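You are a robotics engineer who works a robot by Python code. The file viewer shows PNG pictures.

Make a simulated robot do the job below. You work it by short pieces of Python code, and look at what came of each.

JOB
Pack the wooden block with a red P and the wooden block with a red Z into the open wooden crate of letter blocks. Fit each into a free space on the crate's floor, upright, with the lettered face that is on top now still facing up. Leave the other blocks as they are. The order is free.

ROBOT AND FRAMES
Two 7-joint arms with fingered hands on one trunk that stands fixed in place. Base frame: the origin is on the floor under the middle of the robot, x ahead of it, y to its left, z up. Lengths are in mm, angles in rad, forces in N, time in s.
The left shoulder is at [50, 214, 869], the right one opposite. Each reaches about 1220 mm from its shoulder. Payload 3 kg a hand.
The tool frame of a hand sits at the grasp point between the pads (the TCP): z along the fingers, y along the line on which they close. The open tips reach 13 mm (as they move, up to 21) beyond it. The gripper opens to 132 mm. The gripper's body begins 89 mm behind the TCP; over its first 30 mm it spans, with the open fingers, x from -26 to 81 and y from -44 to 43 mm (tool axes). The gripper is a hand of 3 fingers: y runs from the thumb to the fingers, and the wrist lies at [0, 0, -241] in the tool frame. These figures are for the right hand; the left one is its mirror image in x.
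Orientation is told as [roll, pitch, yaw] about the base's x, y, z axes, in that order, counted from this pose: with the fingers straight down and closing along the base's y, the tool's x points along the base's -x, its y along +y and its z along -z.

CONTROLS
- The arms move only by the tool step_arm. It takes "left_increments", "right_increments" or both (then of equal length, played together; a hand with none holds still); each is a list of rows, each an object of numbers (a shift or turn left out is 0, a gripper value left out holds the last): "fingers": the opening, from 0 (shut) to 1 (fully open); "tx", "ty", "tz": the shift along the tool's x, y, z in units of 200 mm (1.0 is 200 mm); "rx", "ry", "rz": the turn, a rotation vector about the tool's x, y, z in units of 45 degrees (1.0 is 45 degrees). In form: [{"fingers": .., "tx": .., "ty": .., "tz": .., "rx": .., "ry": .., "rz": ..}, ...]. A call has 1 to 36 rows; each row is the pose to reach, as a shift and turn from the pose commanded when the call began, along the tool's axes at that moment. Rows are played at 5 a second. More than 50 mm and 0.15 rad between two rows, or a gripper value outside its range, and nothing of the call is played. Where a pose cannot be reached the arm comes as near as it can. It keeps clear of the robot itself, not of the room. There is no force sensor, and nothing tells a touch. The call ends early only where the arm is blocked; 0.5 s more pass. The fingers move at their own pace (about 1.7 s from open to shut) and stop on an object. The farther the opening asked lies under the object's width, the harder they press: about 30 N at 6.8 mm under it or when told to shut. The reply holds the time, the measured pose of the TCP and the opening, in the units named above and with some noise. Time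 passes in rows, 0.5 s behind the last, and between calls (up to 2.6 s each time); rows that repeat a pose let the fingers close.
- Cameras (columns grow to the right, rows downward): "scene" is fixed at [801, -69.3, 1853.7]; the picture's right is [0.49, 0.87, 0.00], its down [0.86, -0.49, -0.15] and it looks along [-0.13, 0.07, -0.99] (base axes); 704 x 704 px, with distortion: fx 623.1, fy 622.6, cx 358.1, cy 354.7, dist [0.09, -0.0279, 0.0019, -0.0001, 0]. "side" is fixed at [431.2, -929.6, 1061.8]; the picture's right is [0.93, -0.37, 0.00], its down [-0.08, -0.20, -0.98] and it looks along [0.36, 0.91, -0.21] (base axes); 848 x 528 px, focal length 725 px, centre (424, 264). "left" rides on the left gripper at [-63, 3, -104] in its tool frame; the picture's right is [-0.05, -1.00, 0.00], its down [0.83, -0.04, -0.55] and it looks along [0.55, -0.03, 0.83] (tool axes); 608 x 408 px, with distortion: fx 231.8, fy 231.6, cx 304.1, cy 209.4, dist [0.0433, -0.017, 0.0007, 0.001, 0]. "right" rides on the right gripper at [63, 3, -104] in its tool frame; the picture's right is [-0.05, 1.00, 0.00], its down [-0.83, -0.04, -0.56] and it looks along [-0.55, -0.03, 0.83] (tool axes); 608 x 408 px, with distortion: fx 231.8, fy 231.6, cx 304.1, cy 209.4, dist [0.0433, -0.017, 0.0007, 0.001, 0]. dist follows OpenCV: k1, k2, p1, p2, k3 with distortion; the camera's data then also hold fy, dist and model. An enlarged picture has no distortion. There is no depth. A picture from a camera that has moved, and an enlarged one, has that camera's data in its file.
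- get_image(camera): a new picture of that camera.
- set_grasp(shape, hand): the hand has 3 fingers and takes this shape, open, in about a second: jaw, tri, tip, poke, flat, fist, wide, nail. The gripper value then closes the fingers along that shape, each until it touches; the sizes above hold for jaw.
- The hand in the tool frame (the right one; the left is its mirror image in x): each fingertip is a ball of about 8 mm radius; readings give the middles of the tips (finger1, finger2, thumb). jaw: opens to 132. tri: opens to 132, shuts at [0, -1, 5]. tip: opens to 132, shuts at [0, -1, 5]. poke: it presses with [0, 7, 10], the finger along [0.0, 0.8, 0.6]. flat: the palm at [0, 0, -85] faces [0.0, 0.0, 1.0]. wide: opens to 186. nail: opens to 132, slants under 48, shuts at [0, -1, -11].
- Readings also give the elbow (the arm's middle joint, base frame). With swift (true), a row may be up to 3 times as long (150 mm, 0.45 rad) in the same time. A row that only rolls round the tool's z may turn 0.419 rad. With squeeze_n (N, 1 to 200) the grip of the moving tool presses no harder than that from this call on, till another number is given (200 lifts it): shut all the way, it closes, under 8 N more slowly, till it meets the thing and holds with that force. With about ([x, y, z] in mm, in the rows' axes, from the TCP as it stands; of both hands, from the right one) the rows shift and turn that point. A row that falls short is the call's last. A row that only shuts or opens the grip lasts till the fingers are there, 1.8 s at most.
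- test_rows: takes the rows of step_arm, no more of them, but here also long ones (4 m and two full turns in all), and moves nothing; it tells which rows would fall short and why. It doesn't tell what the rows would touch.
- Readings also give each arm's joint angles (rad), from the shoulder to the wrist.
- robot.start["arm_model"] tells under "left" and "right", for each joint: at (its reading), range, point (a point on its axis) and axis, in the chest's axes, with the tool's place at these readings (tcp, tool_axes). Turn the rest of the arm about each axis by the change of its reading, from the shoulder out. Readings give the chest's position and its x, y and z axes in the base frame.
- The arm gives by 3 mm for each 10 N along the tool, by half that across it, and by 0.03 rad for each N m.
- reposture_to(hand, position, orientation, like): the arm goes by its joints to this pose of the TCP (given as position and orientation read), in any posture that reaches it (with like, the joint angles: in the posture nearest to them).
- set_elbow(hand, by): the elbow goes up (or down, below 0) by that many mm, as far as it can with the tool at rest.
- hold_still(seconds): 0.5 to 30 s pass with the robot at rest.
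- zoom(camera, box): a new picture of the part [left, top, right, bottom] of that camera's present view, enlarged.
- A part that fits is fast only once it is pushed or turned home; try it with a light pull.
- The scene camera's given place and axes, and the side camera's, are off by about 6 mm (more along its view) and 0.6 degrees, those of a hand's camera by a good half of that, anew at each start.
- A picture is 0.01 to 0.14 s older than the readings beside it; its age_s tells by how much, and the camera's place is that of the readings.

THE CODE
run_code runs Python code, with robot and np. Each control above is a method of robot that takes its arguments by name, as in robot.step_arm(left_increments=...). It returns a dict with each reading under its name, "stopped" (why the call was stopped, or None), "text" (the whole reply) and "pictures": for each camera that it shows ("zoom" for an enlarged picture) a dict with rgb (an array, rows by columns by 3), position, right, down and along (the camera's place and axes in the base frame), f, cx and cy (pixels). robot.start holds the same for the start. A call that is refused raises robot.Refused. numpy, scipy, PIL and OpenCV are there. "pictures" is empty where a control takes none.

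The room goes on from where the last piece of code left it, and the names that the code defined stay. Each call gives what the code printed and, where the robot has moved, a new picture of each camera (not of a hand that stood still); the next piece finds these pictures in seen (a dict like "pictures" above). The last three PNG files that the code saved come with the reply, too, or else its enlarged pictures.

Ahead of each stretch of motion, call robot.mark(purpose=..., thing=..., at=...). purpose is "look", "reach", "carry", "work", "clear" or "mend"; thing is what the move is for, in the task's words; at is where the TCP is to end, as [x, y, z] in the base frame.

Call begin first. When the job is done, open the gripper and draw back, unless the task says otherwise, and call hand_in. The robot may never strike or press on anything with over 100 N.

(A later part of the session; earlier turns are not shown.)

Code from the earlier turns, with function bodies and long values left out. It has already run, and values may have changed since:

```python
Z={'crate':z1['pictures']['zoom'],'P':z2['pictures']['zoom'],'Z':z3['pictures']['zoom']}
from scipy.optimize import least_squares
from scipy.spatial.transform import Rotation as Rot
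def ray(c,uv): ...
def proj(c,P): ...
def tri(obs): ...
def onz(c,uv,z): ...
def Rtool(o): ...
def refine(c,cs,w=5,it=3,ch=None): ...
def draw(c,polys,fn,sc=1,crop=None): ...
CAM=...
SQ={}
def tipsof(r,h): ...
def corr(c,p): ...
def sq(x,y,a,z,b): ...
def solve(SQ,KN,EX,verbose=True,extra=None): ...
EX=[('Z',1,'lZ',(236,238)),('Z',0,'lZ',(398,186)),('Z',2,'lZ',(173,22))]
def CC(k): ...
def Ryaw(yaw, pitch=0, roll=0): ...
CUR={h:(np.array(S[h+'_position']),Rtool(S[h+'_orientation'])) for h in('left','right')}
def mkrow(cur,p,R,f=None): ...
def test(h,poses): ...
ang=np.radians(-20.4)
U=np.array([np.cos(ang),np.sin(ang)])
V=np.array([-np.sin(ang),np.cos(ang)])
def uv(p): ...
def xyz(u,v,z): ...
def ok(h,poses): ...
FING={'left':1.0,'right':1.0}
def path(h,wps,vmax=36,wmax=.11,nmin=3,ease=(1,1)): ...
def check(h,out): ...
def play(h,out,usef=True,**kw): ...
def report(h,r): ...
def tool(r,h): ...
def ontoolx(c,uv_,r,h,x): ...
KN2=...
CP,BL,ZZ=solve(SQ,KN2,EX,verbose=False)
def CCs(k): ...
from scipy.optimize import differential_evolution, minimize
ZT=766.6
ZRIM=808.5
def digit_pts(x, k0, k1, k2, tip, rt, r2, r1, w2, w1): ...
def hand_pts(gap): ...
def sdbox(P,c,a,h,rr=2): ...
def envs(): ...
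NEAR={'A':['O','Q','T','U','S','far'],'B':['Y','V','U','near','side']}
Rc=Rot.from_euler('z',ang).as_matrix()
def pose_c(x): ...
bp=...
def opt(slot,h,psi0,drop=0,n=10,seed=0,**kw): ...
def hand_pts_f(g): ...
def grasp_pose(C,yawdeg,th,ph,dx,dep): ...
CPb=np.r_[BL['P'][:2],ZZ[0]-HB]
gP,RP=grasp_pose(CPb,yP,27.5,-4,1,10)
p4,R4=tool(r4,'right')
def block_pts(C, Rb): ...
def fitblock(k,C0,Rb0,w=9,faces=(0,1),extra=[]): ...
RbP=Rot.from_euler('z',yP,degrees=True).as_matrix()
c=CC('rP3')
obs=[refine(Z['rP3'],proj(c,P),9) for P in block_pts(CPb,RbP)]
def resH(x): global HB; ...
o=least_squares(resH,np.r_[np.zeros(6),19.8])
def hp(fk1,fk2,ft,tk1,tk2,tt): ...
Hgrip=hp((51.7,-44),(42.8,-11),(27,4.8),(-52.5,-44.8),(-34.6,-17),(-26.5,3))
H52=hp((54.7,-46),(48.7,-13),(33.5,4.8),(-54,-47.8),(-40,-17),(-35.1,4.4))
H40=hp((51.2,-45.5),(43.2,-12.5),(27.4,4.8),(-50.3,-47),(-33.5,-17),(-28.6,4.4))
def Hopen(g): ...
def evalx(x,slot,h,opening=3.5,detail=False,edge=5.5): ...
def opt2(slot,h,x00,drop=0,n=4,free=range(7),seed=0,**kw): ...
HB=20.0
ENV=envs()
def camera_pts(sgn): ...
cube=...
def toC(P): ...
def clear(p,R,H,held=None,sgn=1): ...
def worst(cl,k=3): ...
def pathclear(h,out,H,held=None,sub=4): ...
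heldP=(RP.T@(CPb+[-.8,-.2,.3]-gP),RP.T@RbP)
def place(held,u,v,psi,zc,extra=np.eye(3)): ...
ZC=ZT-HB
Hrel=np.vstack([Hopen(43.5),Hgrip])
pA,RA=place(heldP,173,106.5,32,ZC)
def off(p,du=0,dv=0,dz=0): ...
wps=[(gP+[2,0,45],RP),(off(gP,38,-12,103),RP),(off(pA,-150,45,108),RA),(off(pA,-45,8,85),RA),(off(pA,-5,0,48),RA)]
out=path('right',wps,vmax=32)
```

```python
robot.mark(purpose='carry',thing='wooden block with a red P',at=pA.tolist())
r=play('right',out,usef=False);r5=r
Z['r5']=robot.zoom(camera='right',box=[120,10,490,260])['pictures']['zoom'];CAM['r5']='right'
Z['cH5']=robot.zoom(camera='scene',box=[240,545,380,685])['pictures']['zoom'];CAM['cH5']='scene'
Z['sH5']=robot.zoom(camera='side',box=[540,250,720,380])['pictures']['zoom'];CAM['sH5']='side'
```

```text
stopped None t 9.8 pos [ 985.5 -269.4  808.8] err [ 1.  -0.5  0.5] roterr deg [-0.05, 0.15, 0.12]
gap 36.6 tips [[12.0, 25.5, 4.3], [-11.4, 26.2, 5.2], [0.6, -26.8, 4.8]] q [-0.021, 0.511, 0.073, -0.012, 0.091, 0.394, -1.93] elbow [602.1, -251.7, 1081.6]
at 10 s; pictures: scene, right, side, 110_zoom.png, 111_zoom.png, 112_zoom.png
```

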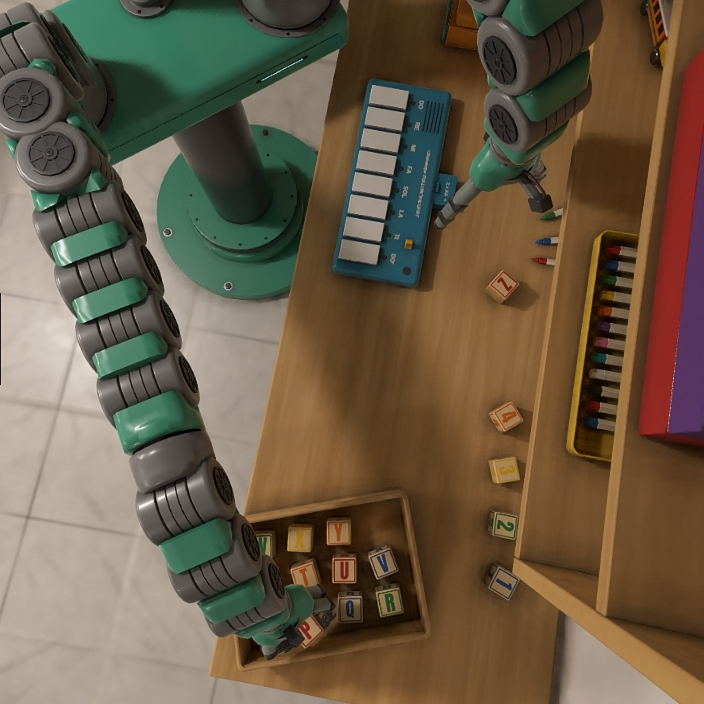

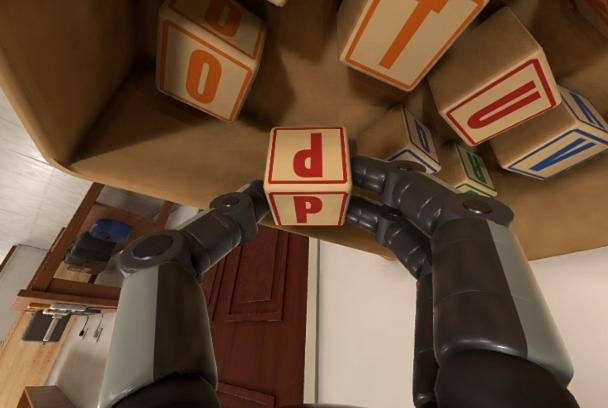

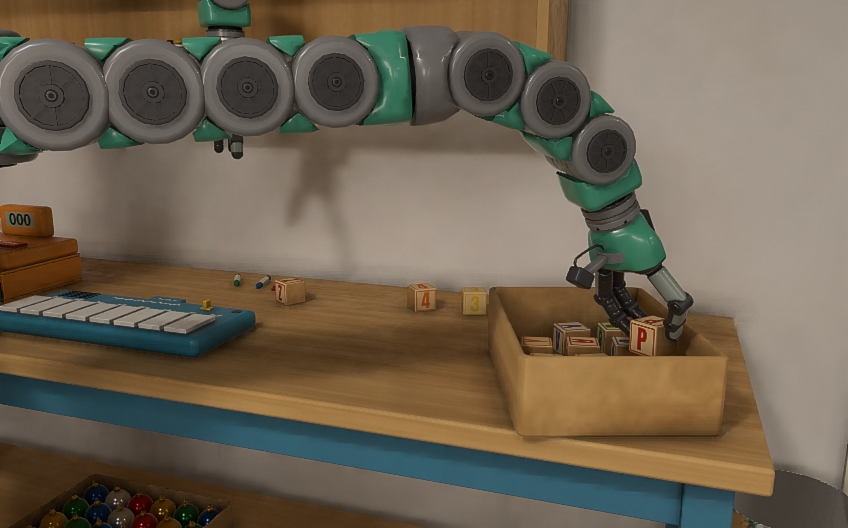

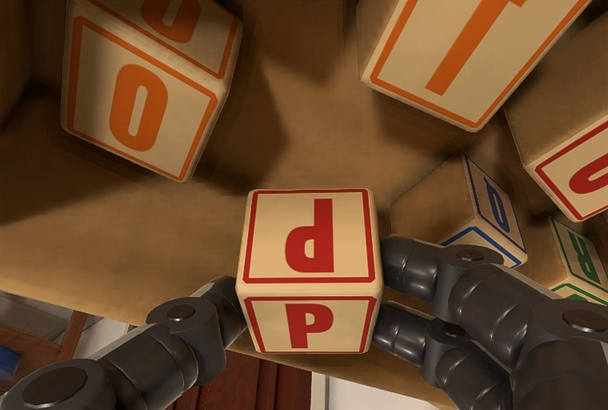

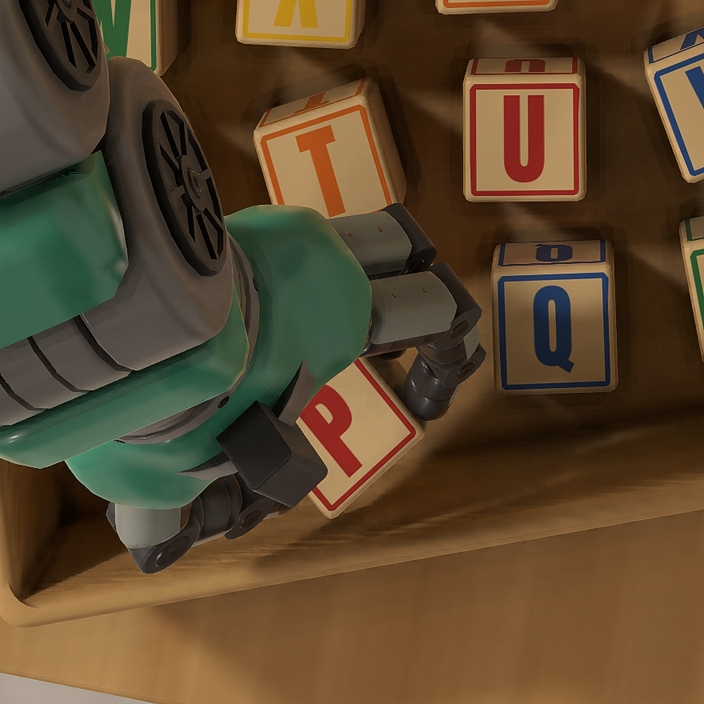

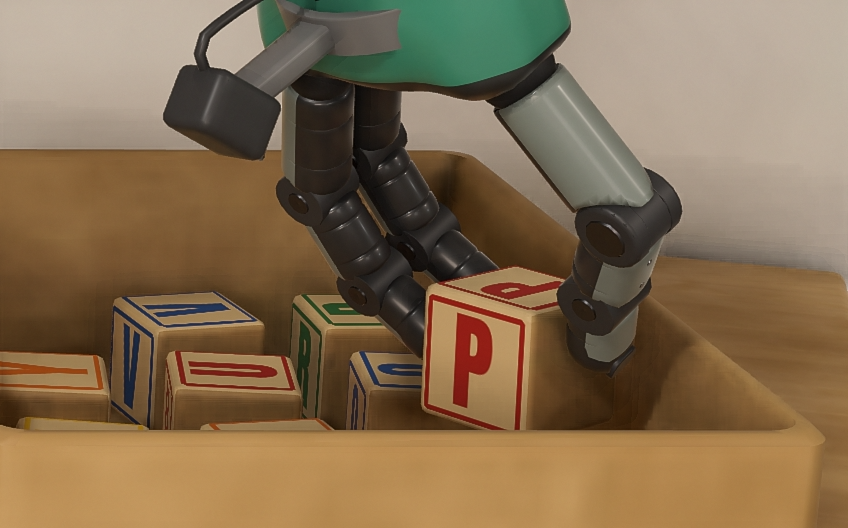

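```python
Z['r5O']=robot.zoom(camera='right',box=[140,5,280,130])['pictures']['zoom'];CAM['r5O']='right'
Z['r5U']=robot.zoom(camera='right',box=[330,0,608,200])['pictures']['zoom'];CAM['r5U']='right'
p5,R5=tool(r5,'right')
for k,ns in(('r5O','O'),('r5U','TUVQR')):
    draw(Z[k],[proj(CC(k),sq(*BL[n],ZZ[1],ZZ[2])) for n in ns],f'dbg_{k}.png',1.8)
Ch=p5+R5@heldP[0];Rh=R5@heldP[1]
for k in('sH5','cH5'):
    print(k,[proj(CC(k),P) for P in block_pts(Ch,Rh)])
draw(Z['sH5'],[proj(CC('sH5'),P) for P in block_pts(Ch,Rh)],'dbg_a.png',1.5)
```

```text
sH5 [array([[529.3, 310.1],
       [436.5, 280.9],
       [513.5, 264.1],
       [606.9, 292.2]]), array([[512. , 435.4],
       [420.3, 402.4],
       [428.4, 292.8],
       [521.1, 322.4]])]
cH5 [array([[256.4, 419.9],
       [339.8, 343.8],
       [411.3, 430.5],
       [327.8, 507.2]]), array([[261.9, 380.6],
       [342.3, 307.3],
       [334. , 333.3],
       [250.9, 409.1]])]
at 10 s; pictures: dbg_r5O.png, dbg_r5U.png, dbg_a.png
```

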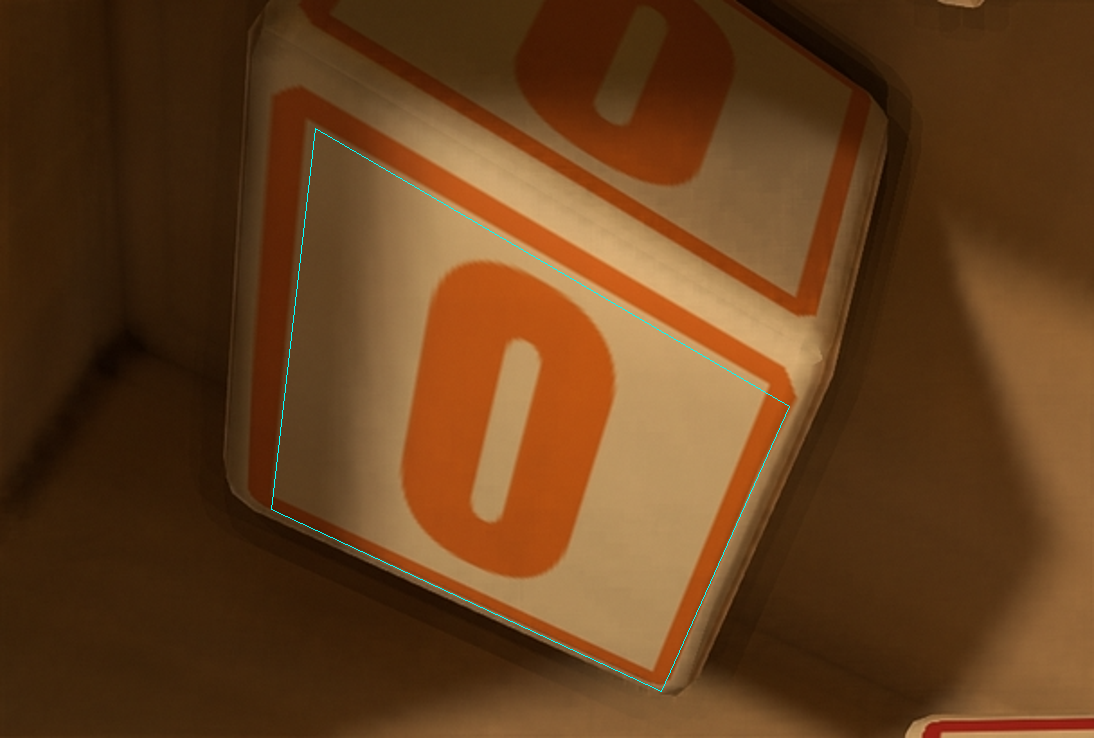

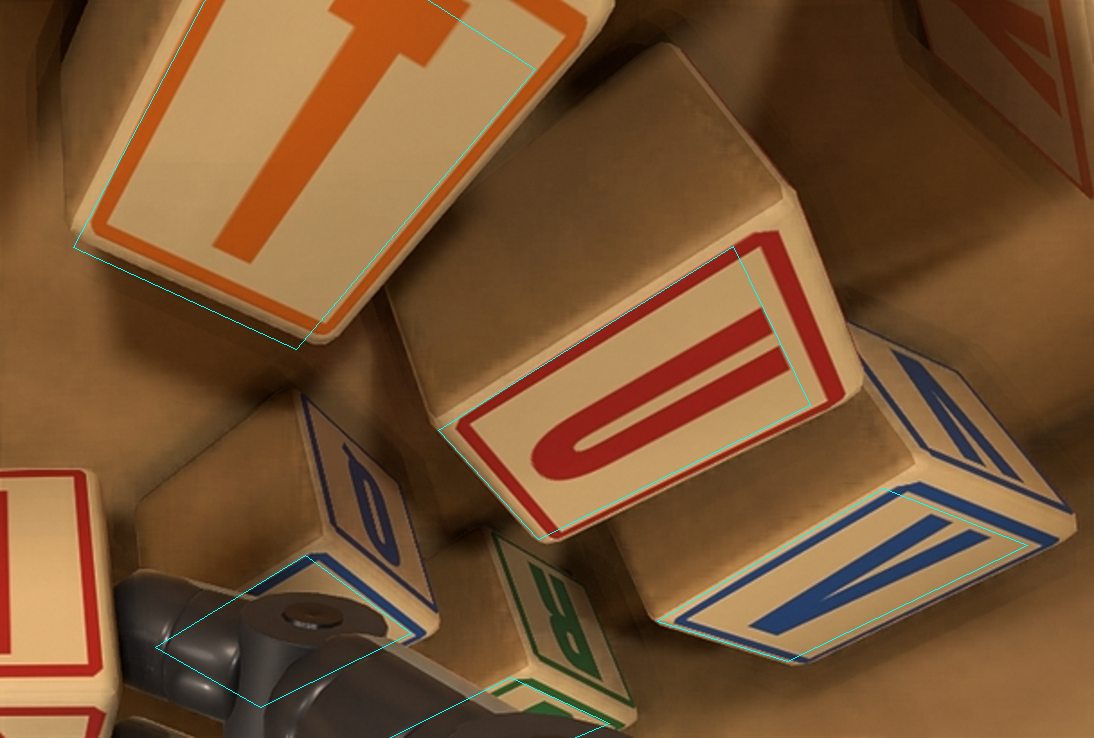

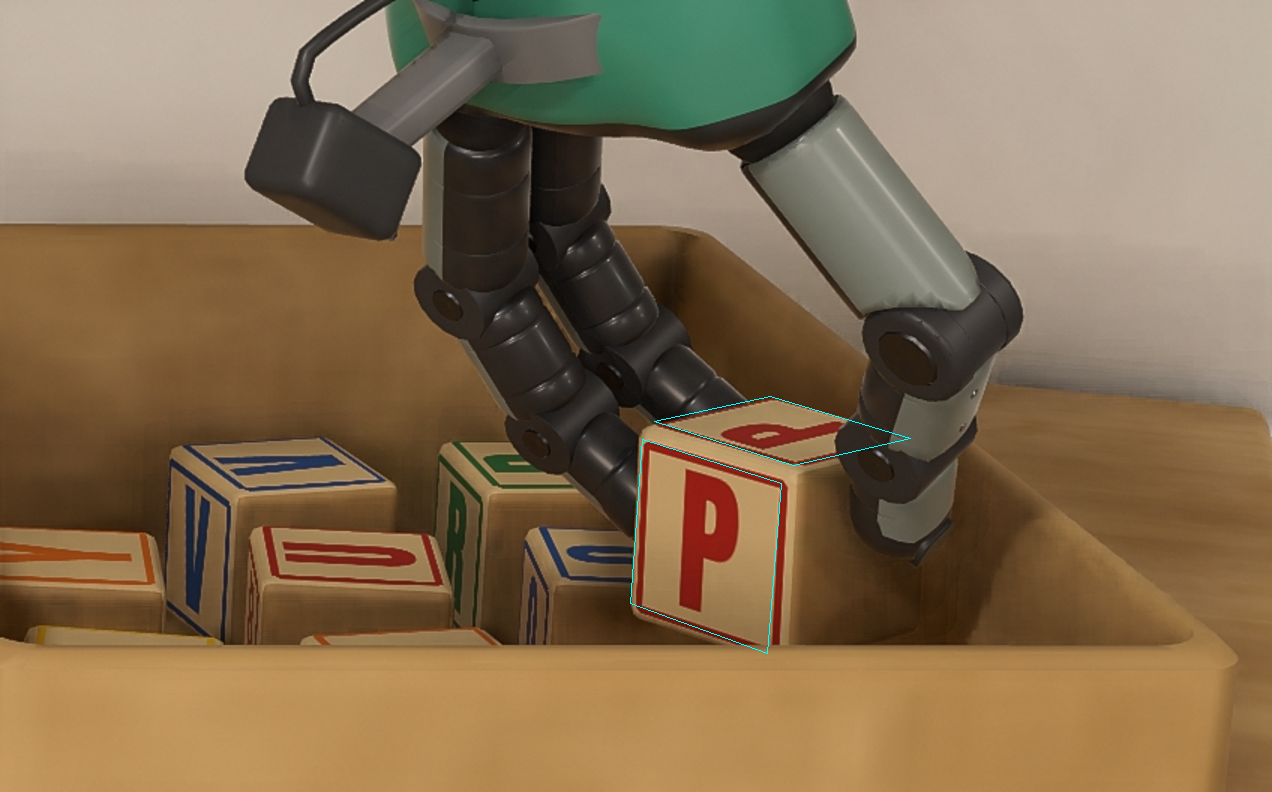

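```python
def addEX(n,k,pts,sc=1):
    pp=proj(CC(k),sq(*BL[n],ZZ[1] if n not in'PZ' else ZZ[0],ZZ[2]));o=[]
    for q_ in pts:
        q_=np.array(q_)/sc;o.append((n,int(np.argmin(np.linalg.norm(pp-q_,axis=1))),k,q_))
    return o
EX2=EX+addEX('O','r5O',[(288,102),(782,381),(660,680),(260,500)],1.8)+addEX('U','r5U',[(768,240),(835,398),(555,535),(466,424)],1.8)\
  +addEX('V','r5U',[(912,488),(1048,541),(805,658),(678,622)],1.8)+addEX('T','r5U',[(100,229),(324,330),(578,28)],1.8)+addEX('Q','r5U',[(320,558),(419,636)],1.8)
# sharper scene corners
for n,k,cs in [('Y','c1',[(76,243),(189,241),(190,357),(77,359)]),('U','c1',[(108,451),(223,451),(223,568),(108,569)]),('V','c1',[(313,437),(422,396),(462,505),(353,548)]),
               ('T','c2',[(247,148),(353,111),(384,214),(277,249)]),('O','c2',[(76,366),(185,353),(194,465),(85,477)]),('Q','c2',[(493,290),(604,288),(607,399),(496,401)]),('S','c2',[(42,176),(150,150),(172,255),(64,282)])]:
    q=refine(Z[k],cs,5);print(n,np.abs(q-cs).max().round(1));SQ[n,k]=q if np.abs(q-cs).max()<3.5 else np.array(cs,float)
    if (n,'crate') in SQ and n in'YVTOS': del SQ[n,'crate']
top5,fr5=block_pts(Ch,Rh)
KN3=KN2+[('cH5',top5[2],(416,432),1.),('cH5',top5[3],(331,509),1.),('sH5',fr5[2],(430,296),1.),('sH5',fr5[3],(523,325),1.),('sH5',fr5[1],(425,402),1.)]
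old={n:BL[n].copy() for n in BL}
CP,BL,ZZ=solve(SQ,KN3,EX2,verbose=False)
for n in BL: print(n,uv(BL[n][:2]),'moved',uv(BL[n][:2])-uv(old[n][:2]))
for k,ns in(('r5O','O'),('r5U','TUVQR')):
    draw(Z[k],[proj(CC(k),sq(*BL[n],ZZ[1],ZZ[2])) for n in ns],f'dbg_{k}.png',1.8)
```

```text
Y 2.0
U 1.3
V 2.9
T 5.0
O 2.6
Q 3.5
S 14.5
scene [-3.9 -3.2 14. ] [0.36, 0.01, 0.13]
side [ 1.5  0.9 -6. ] [-0.2, 0.03, -0.48]
right [-2.3 -0.3  2.1] [-0.09, -0.02, -0.11]
left [-0.1 -0.  -1. ] [0.02, 0.0, -0.03]
z [759.2 767.5  33.3] [0.5 0.5 0.1]
O [ 958.7 -325.9] 157.7 [0.5 0.5]
P [743.2 -89.9] -167.9 [0.4 0.5]
Q [1003.8 -203.7] 152.5 [0.5 0.5]
R [1026.2 -142.7] 161.7 [0.5 0.6]
S [ 902.5 -305.2] 163.9 [0.5 0.6]
T [ 925.  -243.8] 168.7 [0.4 0.5]
U [ 947.3 -182.9] 150.9 [0.4 0.5]
V [ 969.9 -121.6] 171.2 [0.4 0.5]
W [ 845.9 -284.4] 152.6 [0.5 0.6]
X [ 868.6 -223.1] 147.2 [0.5 0.6]
Y [ 890.9 -162.1] 152.2 [0.4 0.5]
Z [664.6 302.5] -162.2 [0.6 1. ]
O [163.2  44.2] moved [-0.9 -0.5]
P [-121.   190.2] moved [-0.1 -0.9]
Q [162.8 174.4] moved [-1.  -0.8]
R [162.5 239.4] moved [-1. -1.]
S [103.3  43.9] moved [-1.2 -0.5]
T [102.9 109.3] moved [-1.8 -0.2]
U [102.6 174.2] moved [-0.9 -0.7]
V [102.4 239.5] moved [-0.9 -1.1]
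W [42.9 43.7] moved [-0.8 -0.5]
X [ 42.9 109.1] moved [-0.7 -0.6]
Y [ 42.5 174. ] moved [-0.9 -0.7]
Z [-331.5  530.6] moved [ 0.5 -1.2]
at 10 s; pictures: dbg_r5O.png, dbg_r5U.png
```

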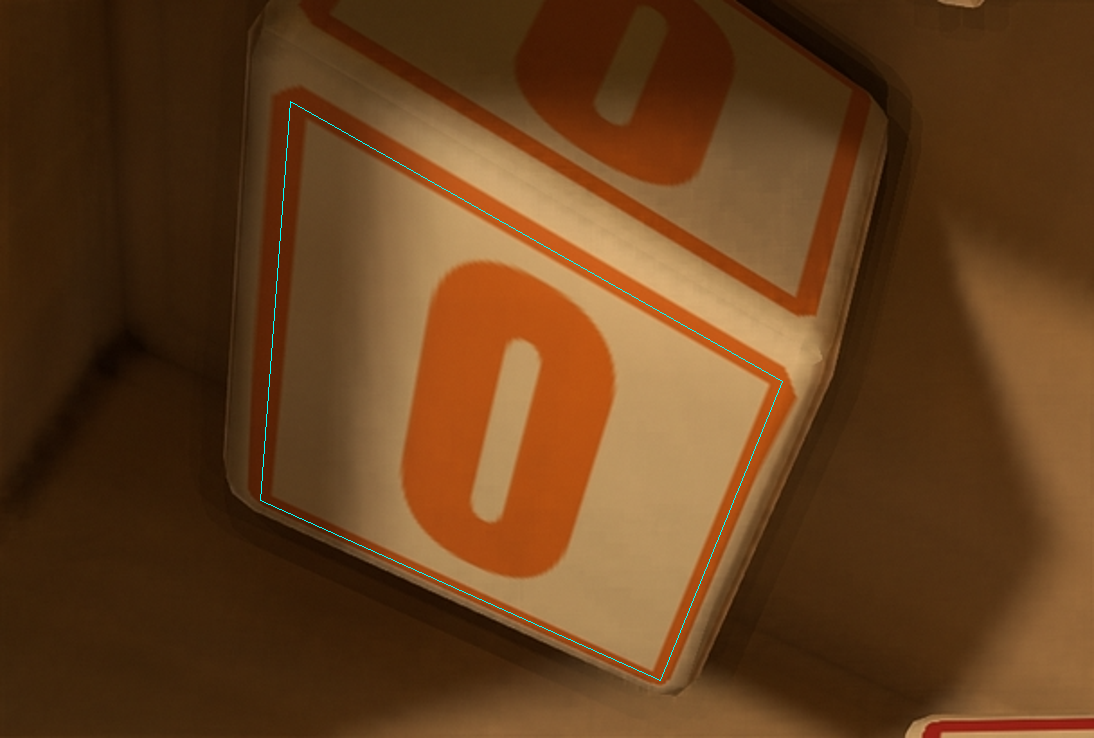

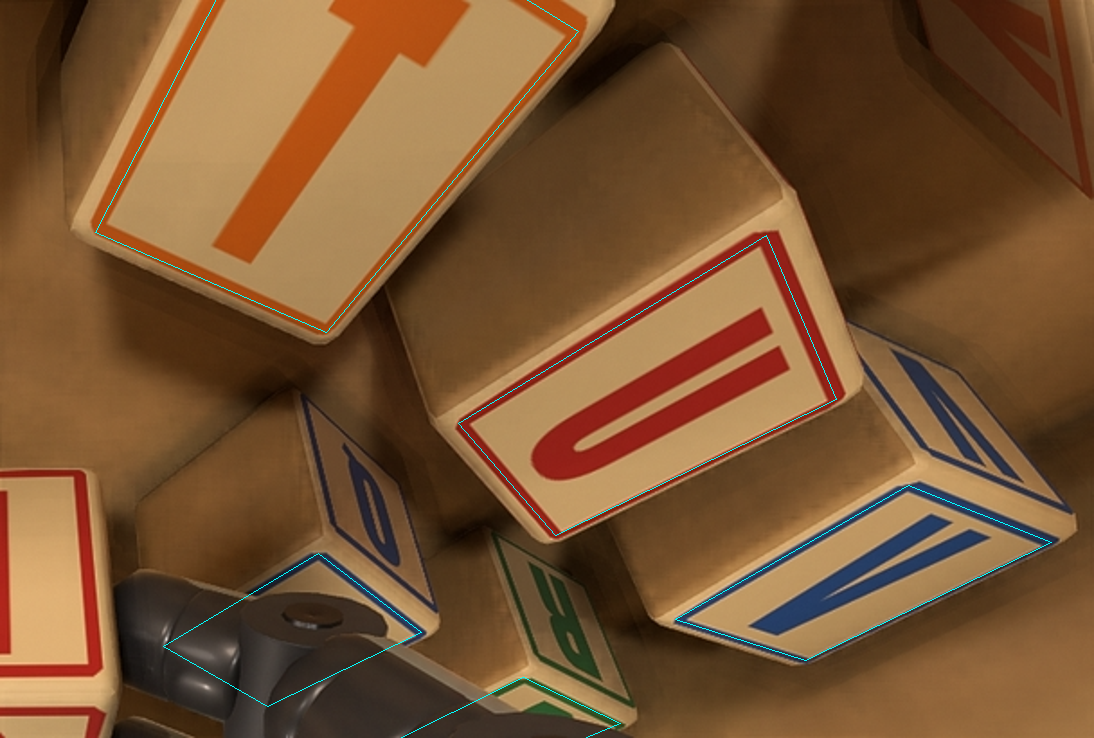

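```python
ZT=767.2;HB=20.1
C4,Rb4=fitblock('rP4',CPb+[-1,0,1],RbP,w=12)
print('block while on table',C4,'rest est',np.r_[BL['P'][:2],ZZ[0]-HB])
Z['rP5']=robot.zoom(camera='right',box=[210,120,410,260])['pictures']['zoom'];CAM['rP5']='right'
C5,Rb5=fitblock('rP5',Ch,Rh,w=12)
print('in tool',R4.T@(C4-p4),R5.T@(C5-p5),heldP[0],'tilt now',np.degrees(Rot.from_matrix(Rb5).as_euler('xyz')))
HB=20.0
cin=np.array([onz(CC('crate'),u_,807) for u_ in [(49,204),(565,118),(628,505),(103,597)]]);print(uv(cin))
print('inner edges c1',[uv(onz(CC('c1'),u_,z)) for u_,z in [((5,184),807),((250,142),807),((480,103),807),((497,125),807),((545,400),807),((595,690),807)]])
print('floor edge',[uv(onz(CC('c1'),u_,727)) for u_ in [(488,150),(533,420),(578,680)]],[uv(onz(CC('c2'),u_,727)) for u_ in [(50,540),(300,498),(690,436)]])
```

```text
resid 17.3 shift [-3.3 -0.2  2.2] rot [0.4 0.3 0.5]
block while on table [739.3 -89.3 741.9] rest est [743.2 -89.9 739.1]
resid 3.6 shift [-0.8 -0.2  2.1] rot [-1.  -2.8 -0.1]
in tool [7.5 1.8 9. ] [ 5.8  0.5 10.2] [ 6.   0.6 12.4] tilt now [-1.6 -2.4 11.6]
[[  0.4   1.1]
 [  0.3 286.3]
 [203.8 285. ]
 [204.7   3.5]]
inner edges c1 [array([  0.3, 144.7]), array([ -0. , 215.6]), array([ -0.2, 282.3]), array([  6.6, 286.1]), array([ 83.6, 286.5]), array([162.8, 286.7])]
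floor edge [array([ 20.3, 286.7]), array([101.5, 286.5]), array([178. , 286.8])] [array([205.6,   5.4]), array([205.9,  86.2]), array([207.3, 212.6])]
at 10 s; pictures: dbg_a.png
```

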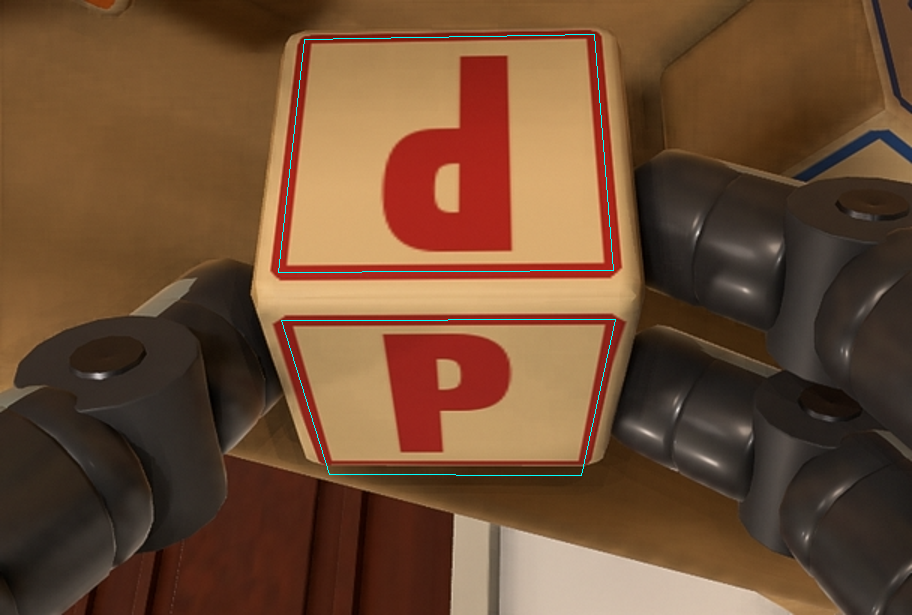

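```python
def envs():
    E={n:(np.r_[uv(BL[n][:2]),ZT-HB],BL[n][2]-ang,(HB,HB,HB),2) for n in BL if n not in'PZ'}
    E['near']=(np.array([-4.4,144,ZRIM-45]),0,(4.5,152,45),3);E['far']=(np.array([209.8,144,ZRIM-45]),0,(4.5,152,45),3)
    E['side']=(np.array([103,290.9,ZRIM-45]),0,(112,4.5,45),3);E['side0']=(np.array([103,-3,ZRIM-45]),0,(112,4.5,45),3)
    return E
ENV=envs()
heldP=(np.array([5.9,.6,11.5]),heldP[1]);ZC=ZT-HB
best=max(((min(clear(*place(heldP,u,v,32,ZC+.5),Hrel,heldP).values()),u,v) for u in np.arange(166,177,1.) for v in np.arange(103,110,.5)))
print(best)
pA,RA=place(heldP,min(best[1],173),best[2],32,ZC+.5);print(pA,worst(clear(pA,RA,Hrel,heldP),6))
CUR['right']=(CUR['right'][0]+np.array([.4,-.3,.4]),CUR['right'][1])
out=path('right',[(off(pA,-1,0,24),RA),(pA,RA)],vmax=9,nmin=6)
print(len(out),check('right',out));pathclear('right',out,Hgrip,heldP)
if check('right',out) is None:
    r=play('right',out,usef=False);r6=r
    Z['r6']=robot.zoom(camera='right',box=[120,10,490,260])['pictures']['zoom'];CAM['r6']='right'
    Z['cH6']=robot.zoom(camera='scene',box=[240,545,380,685])['pictures']['zoom'];CAM['cH6']='scene'
    Z['sH6']=robot.zoom(camera='side',box=[540,250,720,380])['pictures']['zoom'];CAM['sH6']='side'
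```

```text
(np.float64(2.5165376783845215), np.float64(175.0), np.float64(105.5))
[ 989.2 -271.5  760.6] O:1.8 Q:2.7 T:3.6 bfar:5.5 far:5.8 U:12.3
8 None
[ 985.4 -269.5  806.2] [168.5 106.3] bfar:9.7 far:12.7 bO:17.6
[ 986.4 -270.1  800.4] [169.7 106.1] bfar:8.6 far:11.5 bO:15.4
[ 987.7 -270.9  791.4] [171.1 105.8] bfar:7.2 far:10.1 bO:14.7
[ 988.4 -271.2  782.3] [171.9 105.7] bfar:6.3 far:9.1 T:12.9
[ 988.9 -271.4  773.2] [172.4 105.7] bfar:5.8 far:8.6 T:8.7
[ 989.1 -271.5  766.4] [172.7 105.7] bfar:5.6 T:6.0 Q:6.8
[ 989.2 -271.5  762.2] [172.8 105.7] O:3.3 Q:4.1 T:4.6
[ 989.2 -271.5  760.6] [172.8 105.7] O:2.2 Q:2.7 T:3.9
stopped None t 11.7 pos [ 989.2 -272.1  760.7] err [ 0.  -0.6  0.1] roterr deg [-0.03, 0.03, 0.12]
gap 36.6 tips [[12.0, 25.5, 4.3], [-11.4, 26.2, 5.2], [0.6, -26.8, 4.8]] q [-0.007, 0.541, 0.065, -0.026, 0.105, 0.382, -1.932] elbow [609.5, -254.5, 1038.0]
at 12 s; pictures: scene, right, side, 120_zoom.png, 121_zoom.png, 122_zoom.png
```

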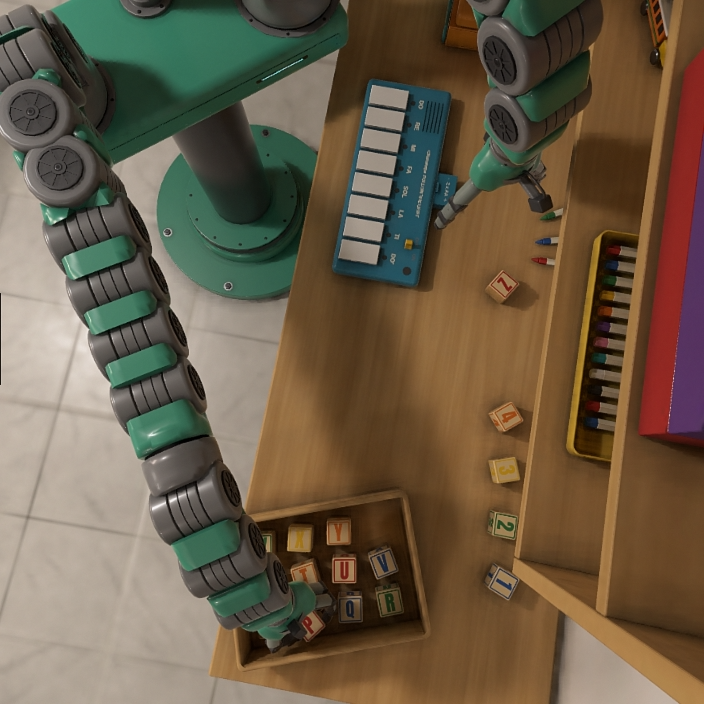

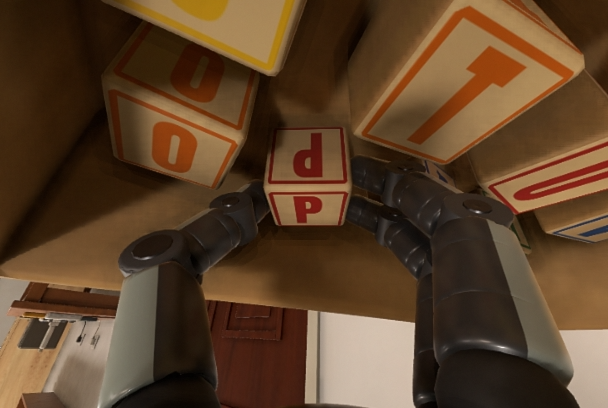

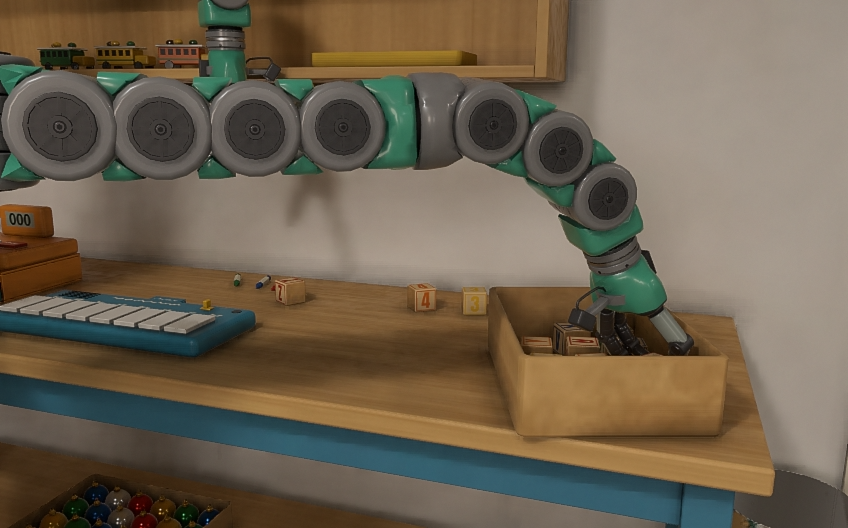

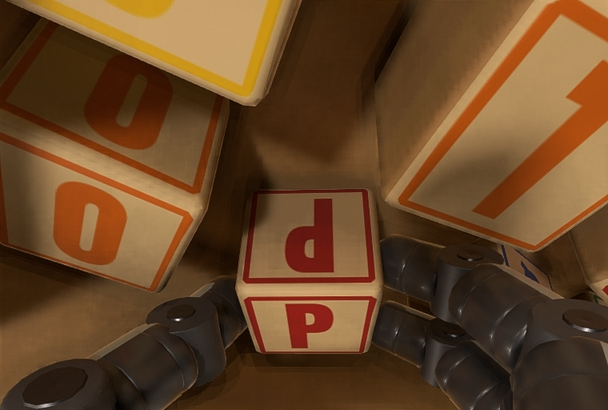

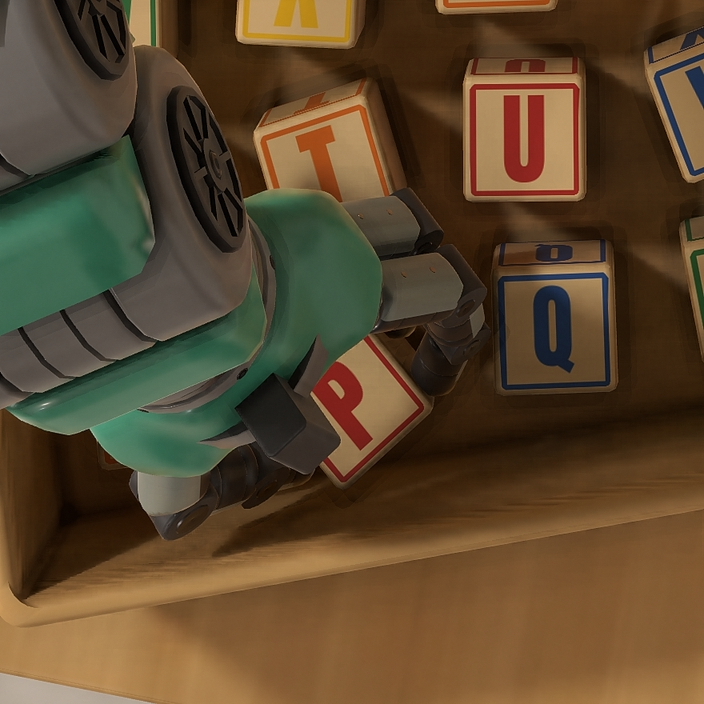

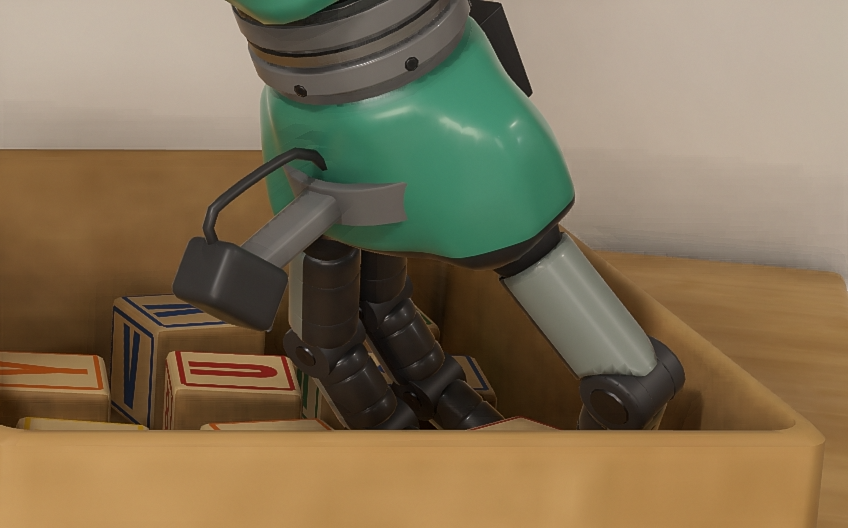

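```python
FING['right']=.33
out=[(pA,RA,.33),(pA,RA,.33)]+path('right',[(off(pA,-1,0,24),RA,.33),(off(pA,-10,1,52),RA,.33)],vmax=14,nmin=5)
print(len(out),check('right',out))
robot.mark(purpose='clear',thing='wooden block with a red P',at=out[-1][0].tolist())
r=play('right',out);r7=r
Z['r7']=robot.zoom(camera='right',box=[120,10,490,260])['pictures']['zoom'];CAM['r7']='right'
Z['cH7']=robot.zoom(camera='scene',box=[240,545,380,685])['pictures']['zoom'];CAM['cH7']='scene'
```

```text
8 None
stopped None t 14.2 pos [ 980.4 -267.   812.1] err [ 0.2  0.1 -0.5] roterr deg [-0.05, -0.09, -0.02]
gap 43.0 tips [[11.7, 28.2, 5.0], [-11.6, 28.7, 5.8], [-0.3, -31.3, 3.7]] q [-0.049, 0.492, 0.091, 0.016, 0.086, 0.375, -1.943] elbow [601.0, -245.9, 1095.4]
at 14 s; pictures: scene, right, side, 126_zoom.png, 127_zoom.png
```

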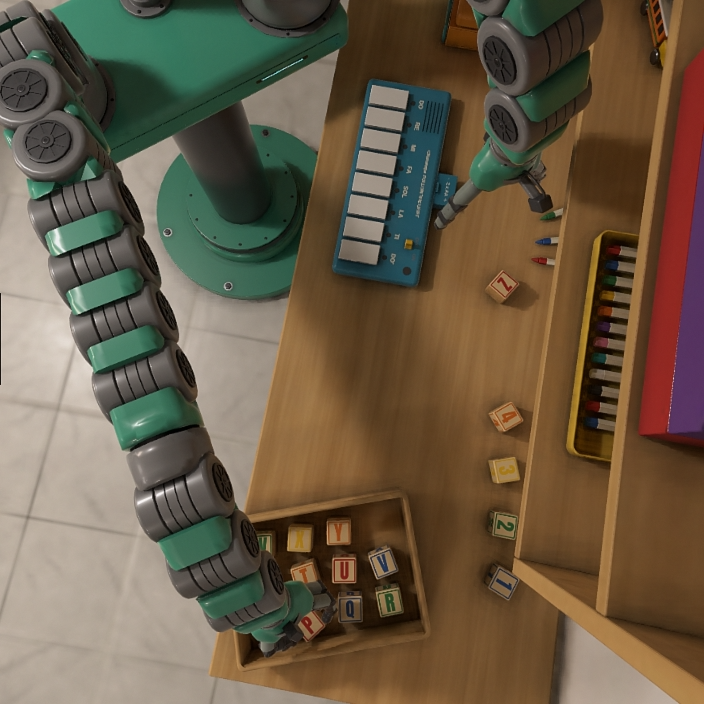

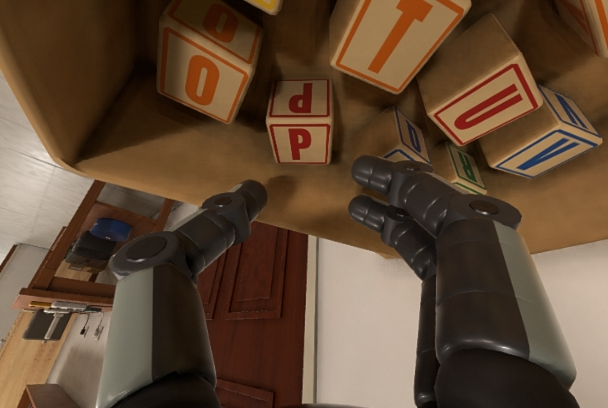

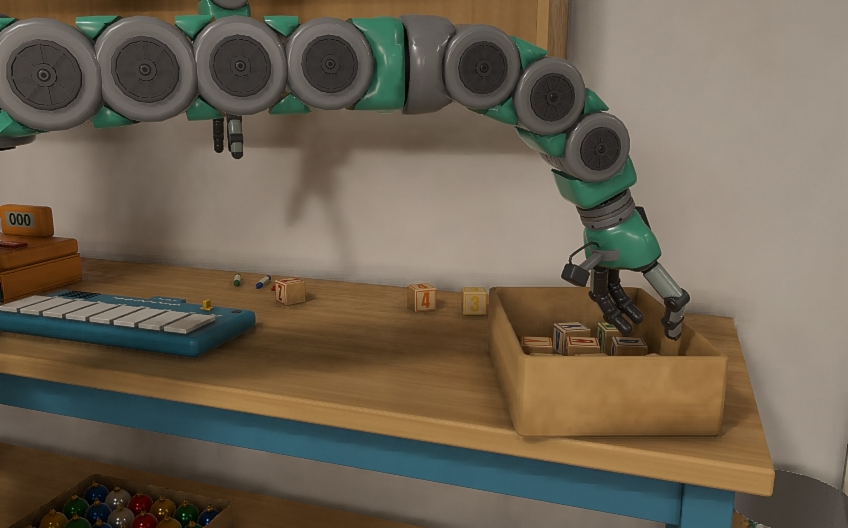

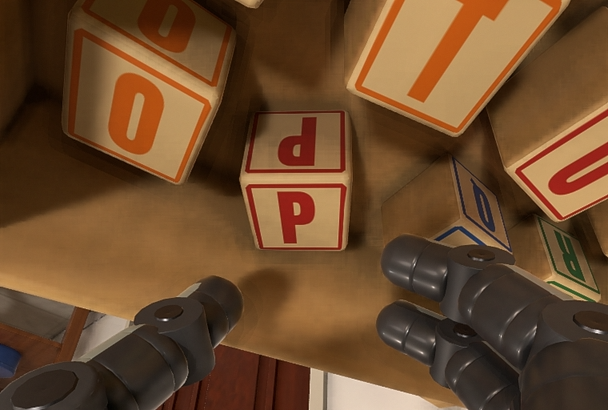

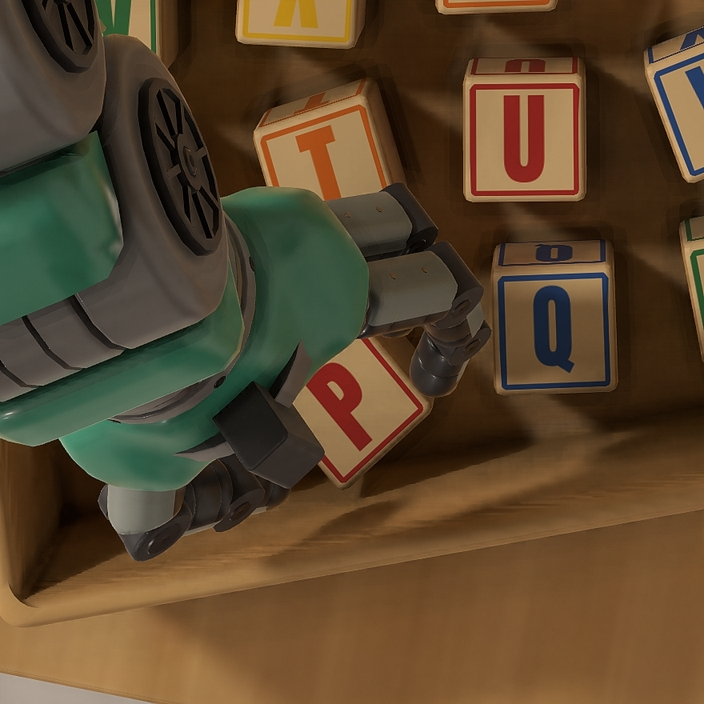

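```python
def evalx(x,slot,h,opening=3.,detail=False,edge=6,lim0=826,xe=5.5):
    C,Rb,Rl,Ml,p,R=pose_c(x)
    g=(2*HB+16)/abs(Rl[1,1])-16
    H=np.vstack([Hopen(g+opening),Hgrip[-104:]+Hopen(g)[-104:]-H40[-104:]]);P=p+H[:,:3]@R.T
    B=C+bp@Rb.T;B[:,2]=ZT-HB
    A=np.vstack([P,B]);rad=np.r_[H[:,3],np.full(len(B),2.)];nH=len(P)
    cl={}
    for n in NEAR[slot]:
        if n in('near','side'):
            a=A[:,0]-.1 if n=='near' else 286.4-A[:,1]
            d=np.where(A[:,2]<ZRIM-3,a,np.where(a>-3,np.hypot(a+3,A[:,2]-ZRIM+3)-3,A[:,2]-ZRIM))-rad
        else: d=sdbox(A,*ENV[n])-rad
        cl[n]=d[:nH].min();cl['b'+n]=d[nH:].min()
    y=(g+16)/2
    ct=Ml+np.array([[12,y,0],[-12,y,0],[0,-y,0]])@Rl.T
    pen=np.clip(ct[:,2]-(HB-edge),0,None).sum()+np.clip(np.abs(ct[:,0])-(HB-xe),0,None).sum()+np.clip(-8-ct[:,2],0,None).sum()
    lo,hi=((18,210),(70,270))
    pen+=np.clip(lo-x[:2],0,None).sum()+np.clip(x[:2]-hi,0,None).sum()
    W=p-241*R[:,2];Wb=xyz(*W);sh=(50,214 if h=='left' else -214)
    rch=np.hypot(Wb[0]-sh[0],Wb[1]-sh[1]);lim=lim0-.35*max(0,Wb[2]-972)
    pen+=max(0,rch-lim)*.5
    if detail: return {k:round(float(v),1) for k,v in cl.items() if v<12},pen,ct,rch
    v=np.array(list(cl.values()))
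    return np.log(np.exp(-v/.4).sum())*.4+3*pen
bp=np.array([[sx*(HB-2)*a,sy*(HB-2)*b,0] for sx in(-1,1) for sy in(-1,1) for a,b in[(1,t) for t in np.linspace(0,1,8)]+[(t,1) for t in np.linspace(0,1,8)]])
xl=opt2('B','left',[63,225,19,29,-4,4,9.5],drop=1,n=5,lim0=831)
xr=opt2('B','right',[58,230,27,17,4,3,11],drop=1,n=6,lim0=824)
def base_pose(x):
    C,Rb,Rl,Ml,p,R=pose_c(x);return xyz(*p),Rc@R
for x,h in((xr,'right'),(xl,'left')):
    p,R=base_pose(x);print(h,p,ok(h,[(off(p,-120,0,100),R),(p+[0,0,45],R),(p+[0,0,20],R),(p,R)])[1][:200])
```

```text
B left clear 0.7 [ 62.7 222.3  18.6  27.4  -5.6   3.8   8.7   1. ] {'Y': 0.7, 'bY': 4.4, 'V': 3.9, 'bV': 1.2, 'U': 0.9, 'near': 1.7, 'side': 1.2} pen 0.0 contact z [-17.  -6.  -6.] x [-6.8 14.5  3.8]
B right clear 2.0 [ 58.9 223.7  26.   15.6  -1.6   2.9   8.4   1. ] {'Y': 2.0, 'bY': 4.5, 'V': 11.8, 'bV': 2.1, 'U': 2.4, 'near': 2.6, 'side': 2.6} pen 0.0 contact z [-12.4  -6.   -7.6] x [-8.6 14.5  2.9]
right [ 925.2 -121.   764.4] every row is in reach
right fingertips at the last pose, as now bent (base frame): [[912.0, -93.0, 755.0], [935.0, -91.0, 762.0], [929.0, -152.0, 761.0]]
left [ 928.3 -123.5  763.7] every row is in reach
left fingertips at the last pose, as now bent (base frame): [[944.0, -51.0, 758.0], [923.0, -51.0, 747.0], [928.0, -199.0, 768.0]]
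at 14 s; pictures: scene, side
```

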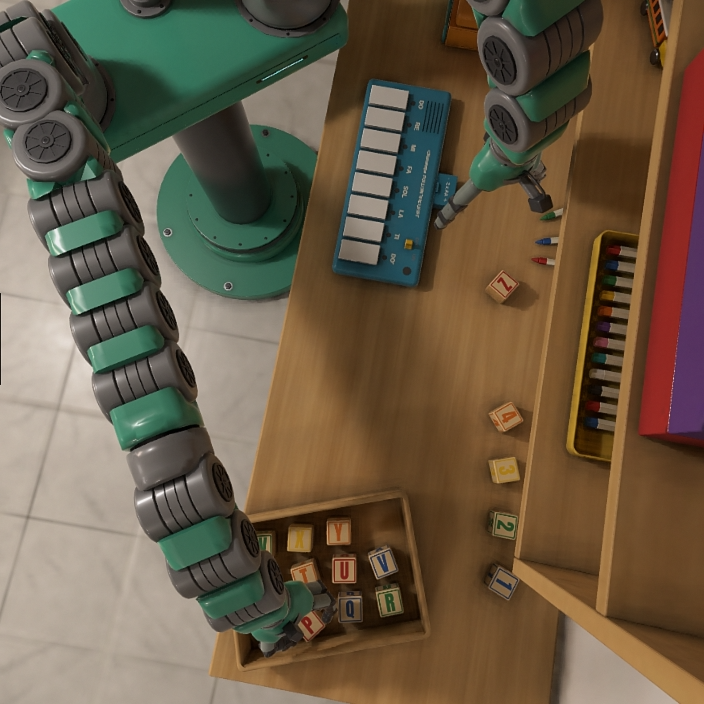

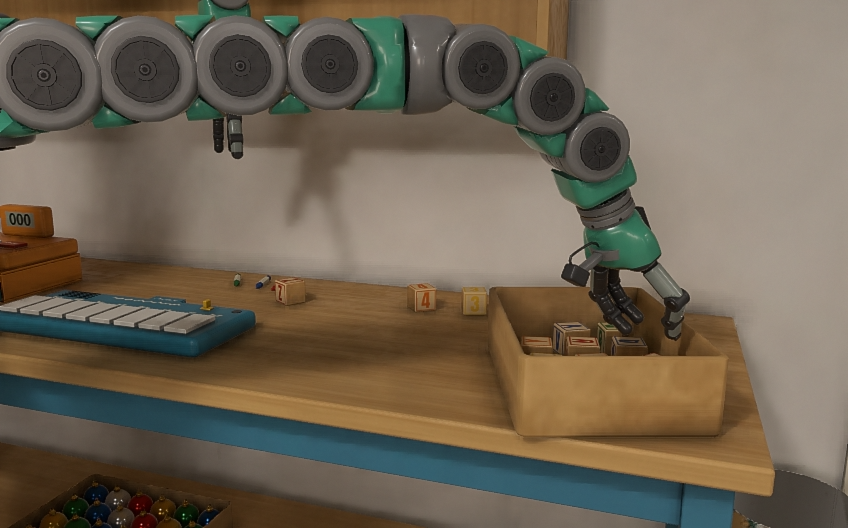

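```python
p,R=base_pose(xl)
for dz in(0,20,42,90):
    lo,hi=-20,30
    for _ in range(6):
        m=(lo+hi)/2
        if ok('left',[(off(p,-200,60,100),R),(off(p,-60,0,dz),R),(off(p,m,0,dz),R)])[0]: lo=m
        else: hi=m
    W=off(p,lo,0,dz)-241*R[:,2];print(dz,round(lo,1),np.hypot(W[0]-50,W[1]-214).round(1),W[2].round(0),ok('left',[(off(p,-200,60,100),R),(off(p,-60,0,dz),R),(off(p,hi,0,dz),R)])[1][:110])
print(robot.test_rows(left_increments=[mkrow(CUR['left'],p,R)]))
```

```text
0 7.3 836.7 977.0 row 3 (row 3: the arm can't take that pose from this posture; short by 4.0 mm and 0.0 rad; no clear posture re
20 6.6 836.0 997.0 row 3 (row 3: the arm can't take that pose from this posture; short by 3.0 mm and 0.0 rad; no clear posture re
42 5.8 835.2 1019.0 row 3 (row 3: the arm can't take that pose from this posture; short by 4.0 mm and 0.0 rad; no clear posture re
90 1.1 830.5 1067.0 row 3 (row 3: the arm can't take that pose from this posture; short by 4.0 mm and 0.0 rad; no clear posture re
{'stopped': None, 'text': 'every row is in reach\nleft fingertips at the last pose, as now bent (base frame): [[944.0, -51.0, 758.0], [923.0, -51.0, 747.0], [928.0, -199.0, 768.0]]', 'every row is in reach': '', 'left fingertips at the last pose, as now bent (base frame)': [[944.0, -51.0, 758.0], [923.0, -51.0, 747.0], [928.0, -199.0, 768.0]], 'pictures': {}}
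at 14 s; pictures: scene, side
```

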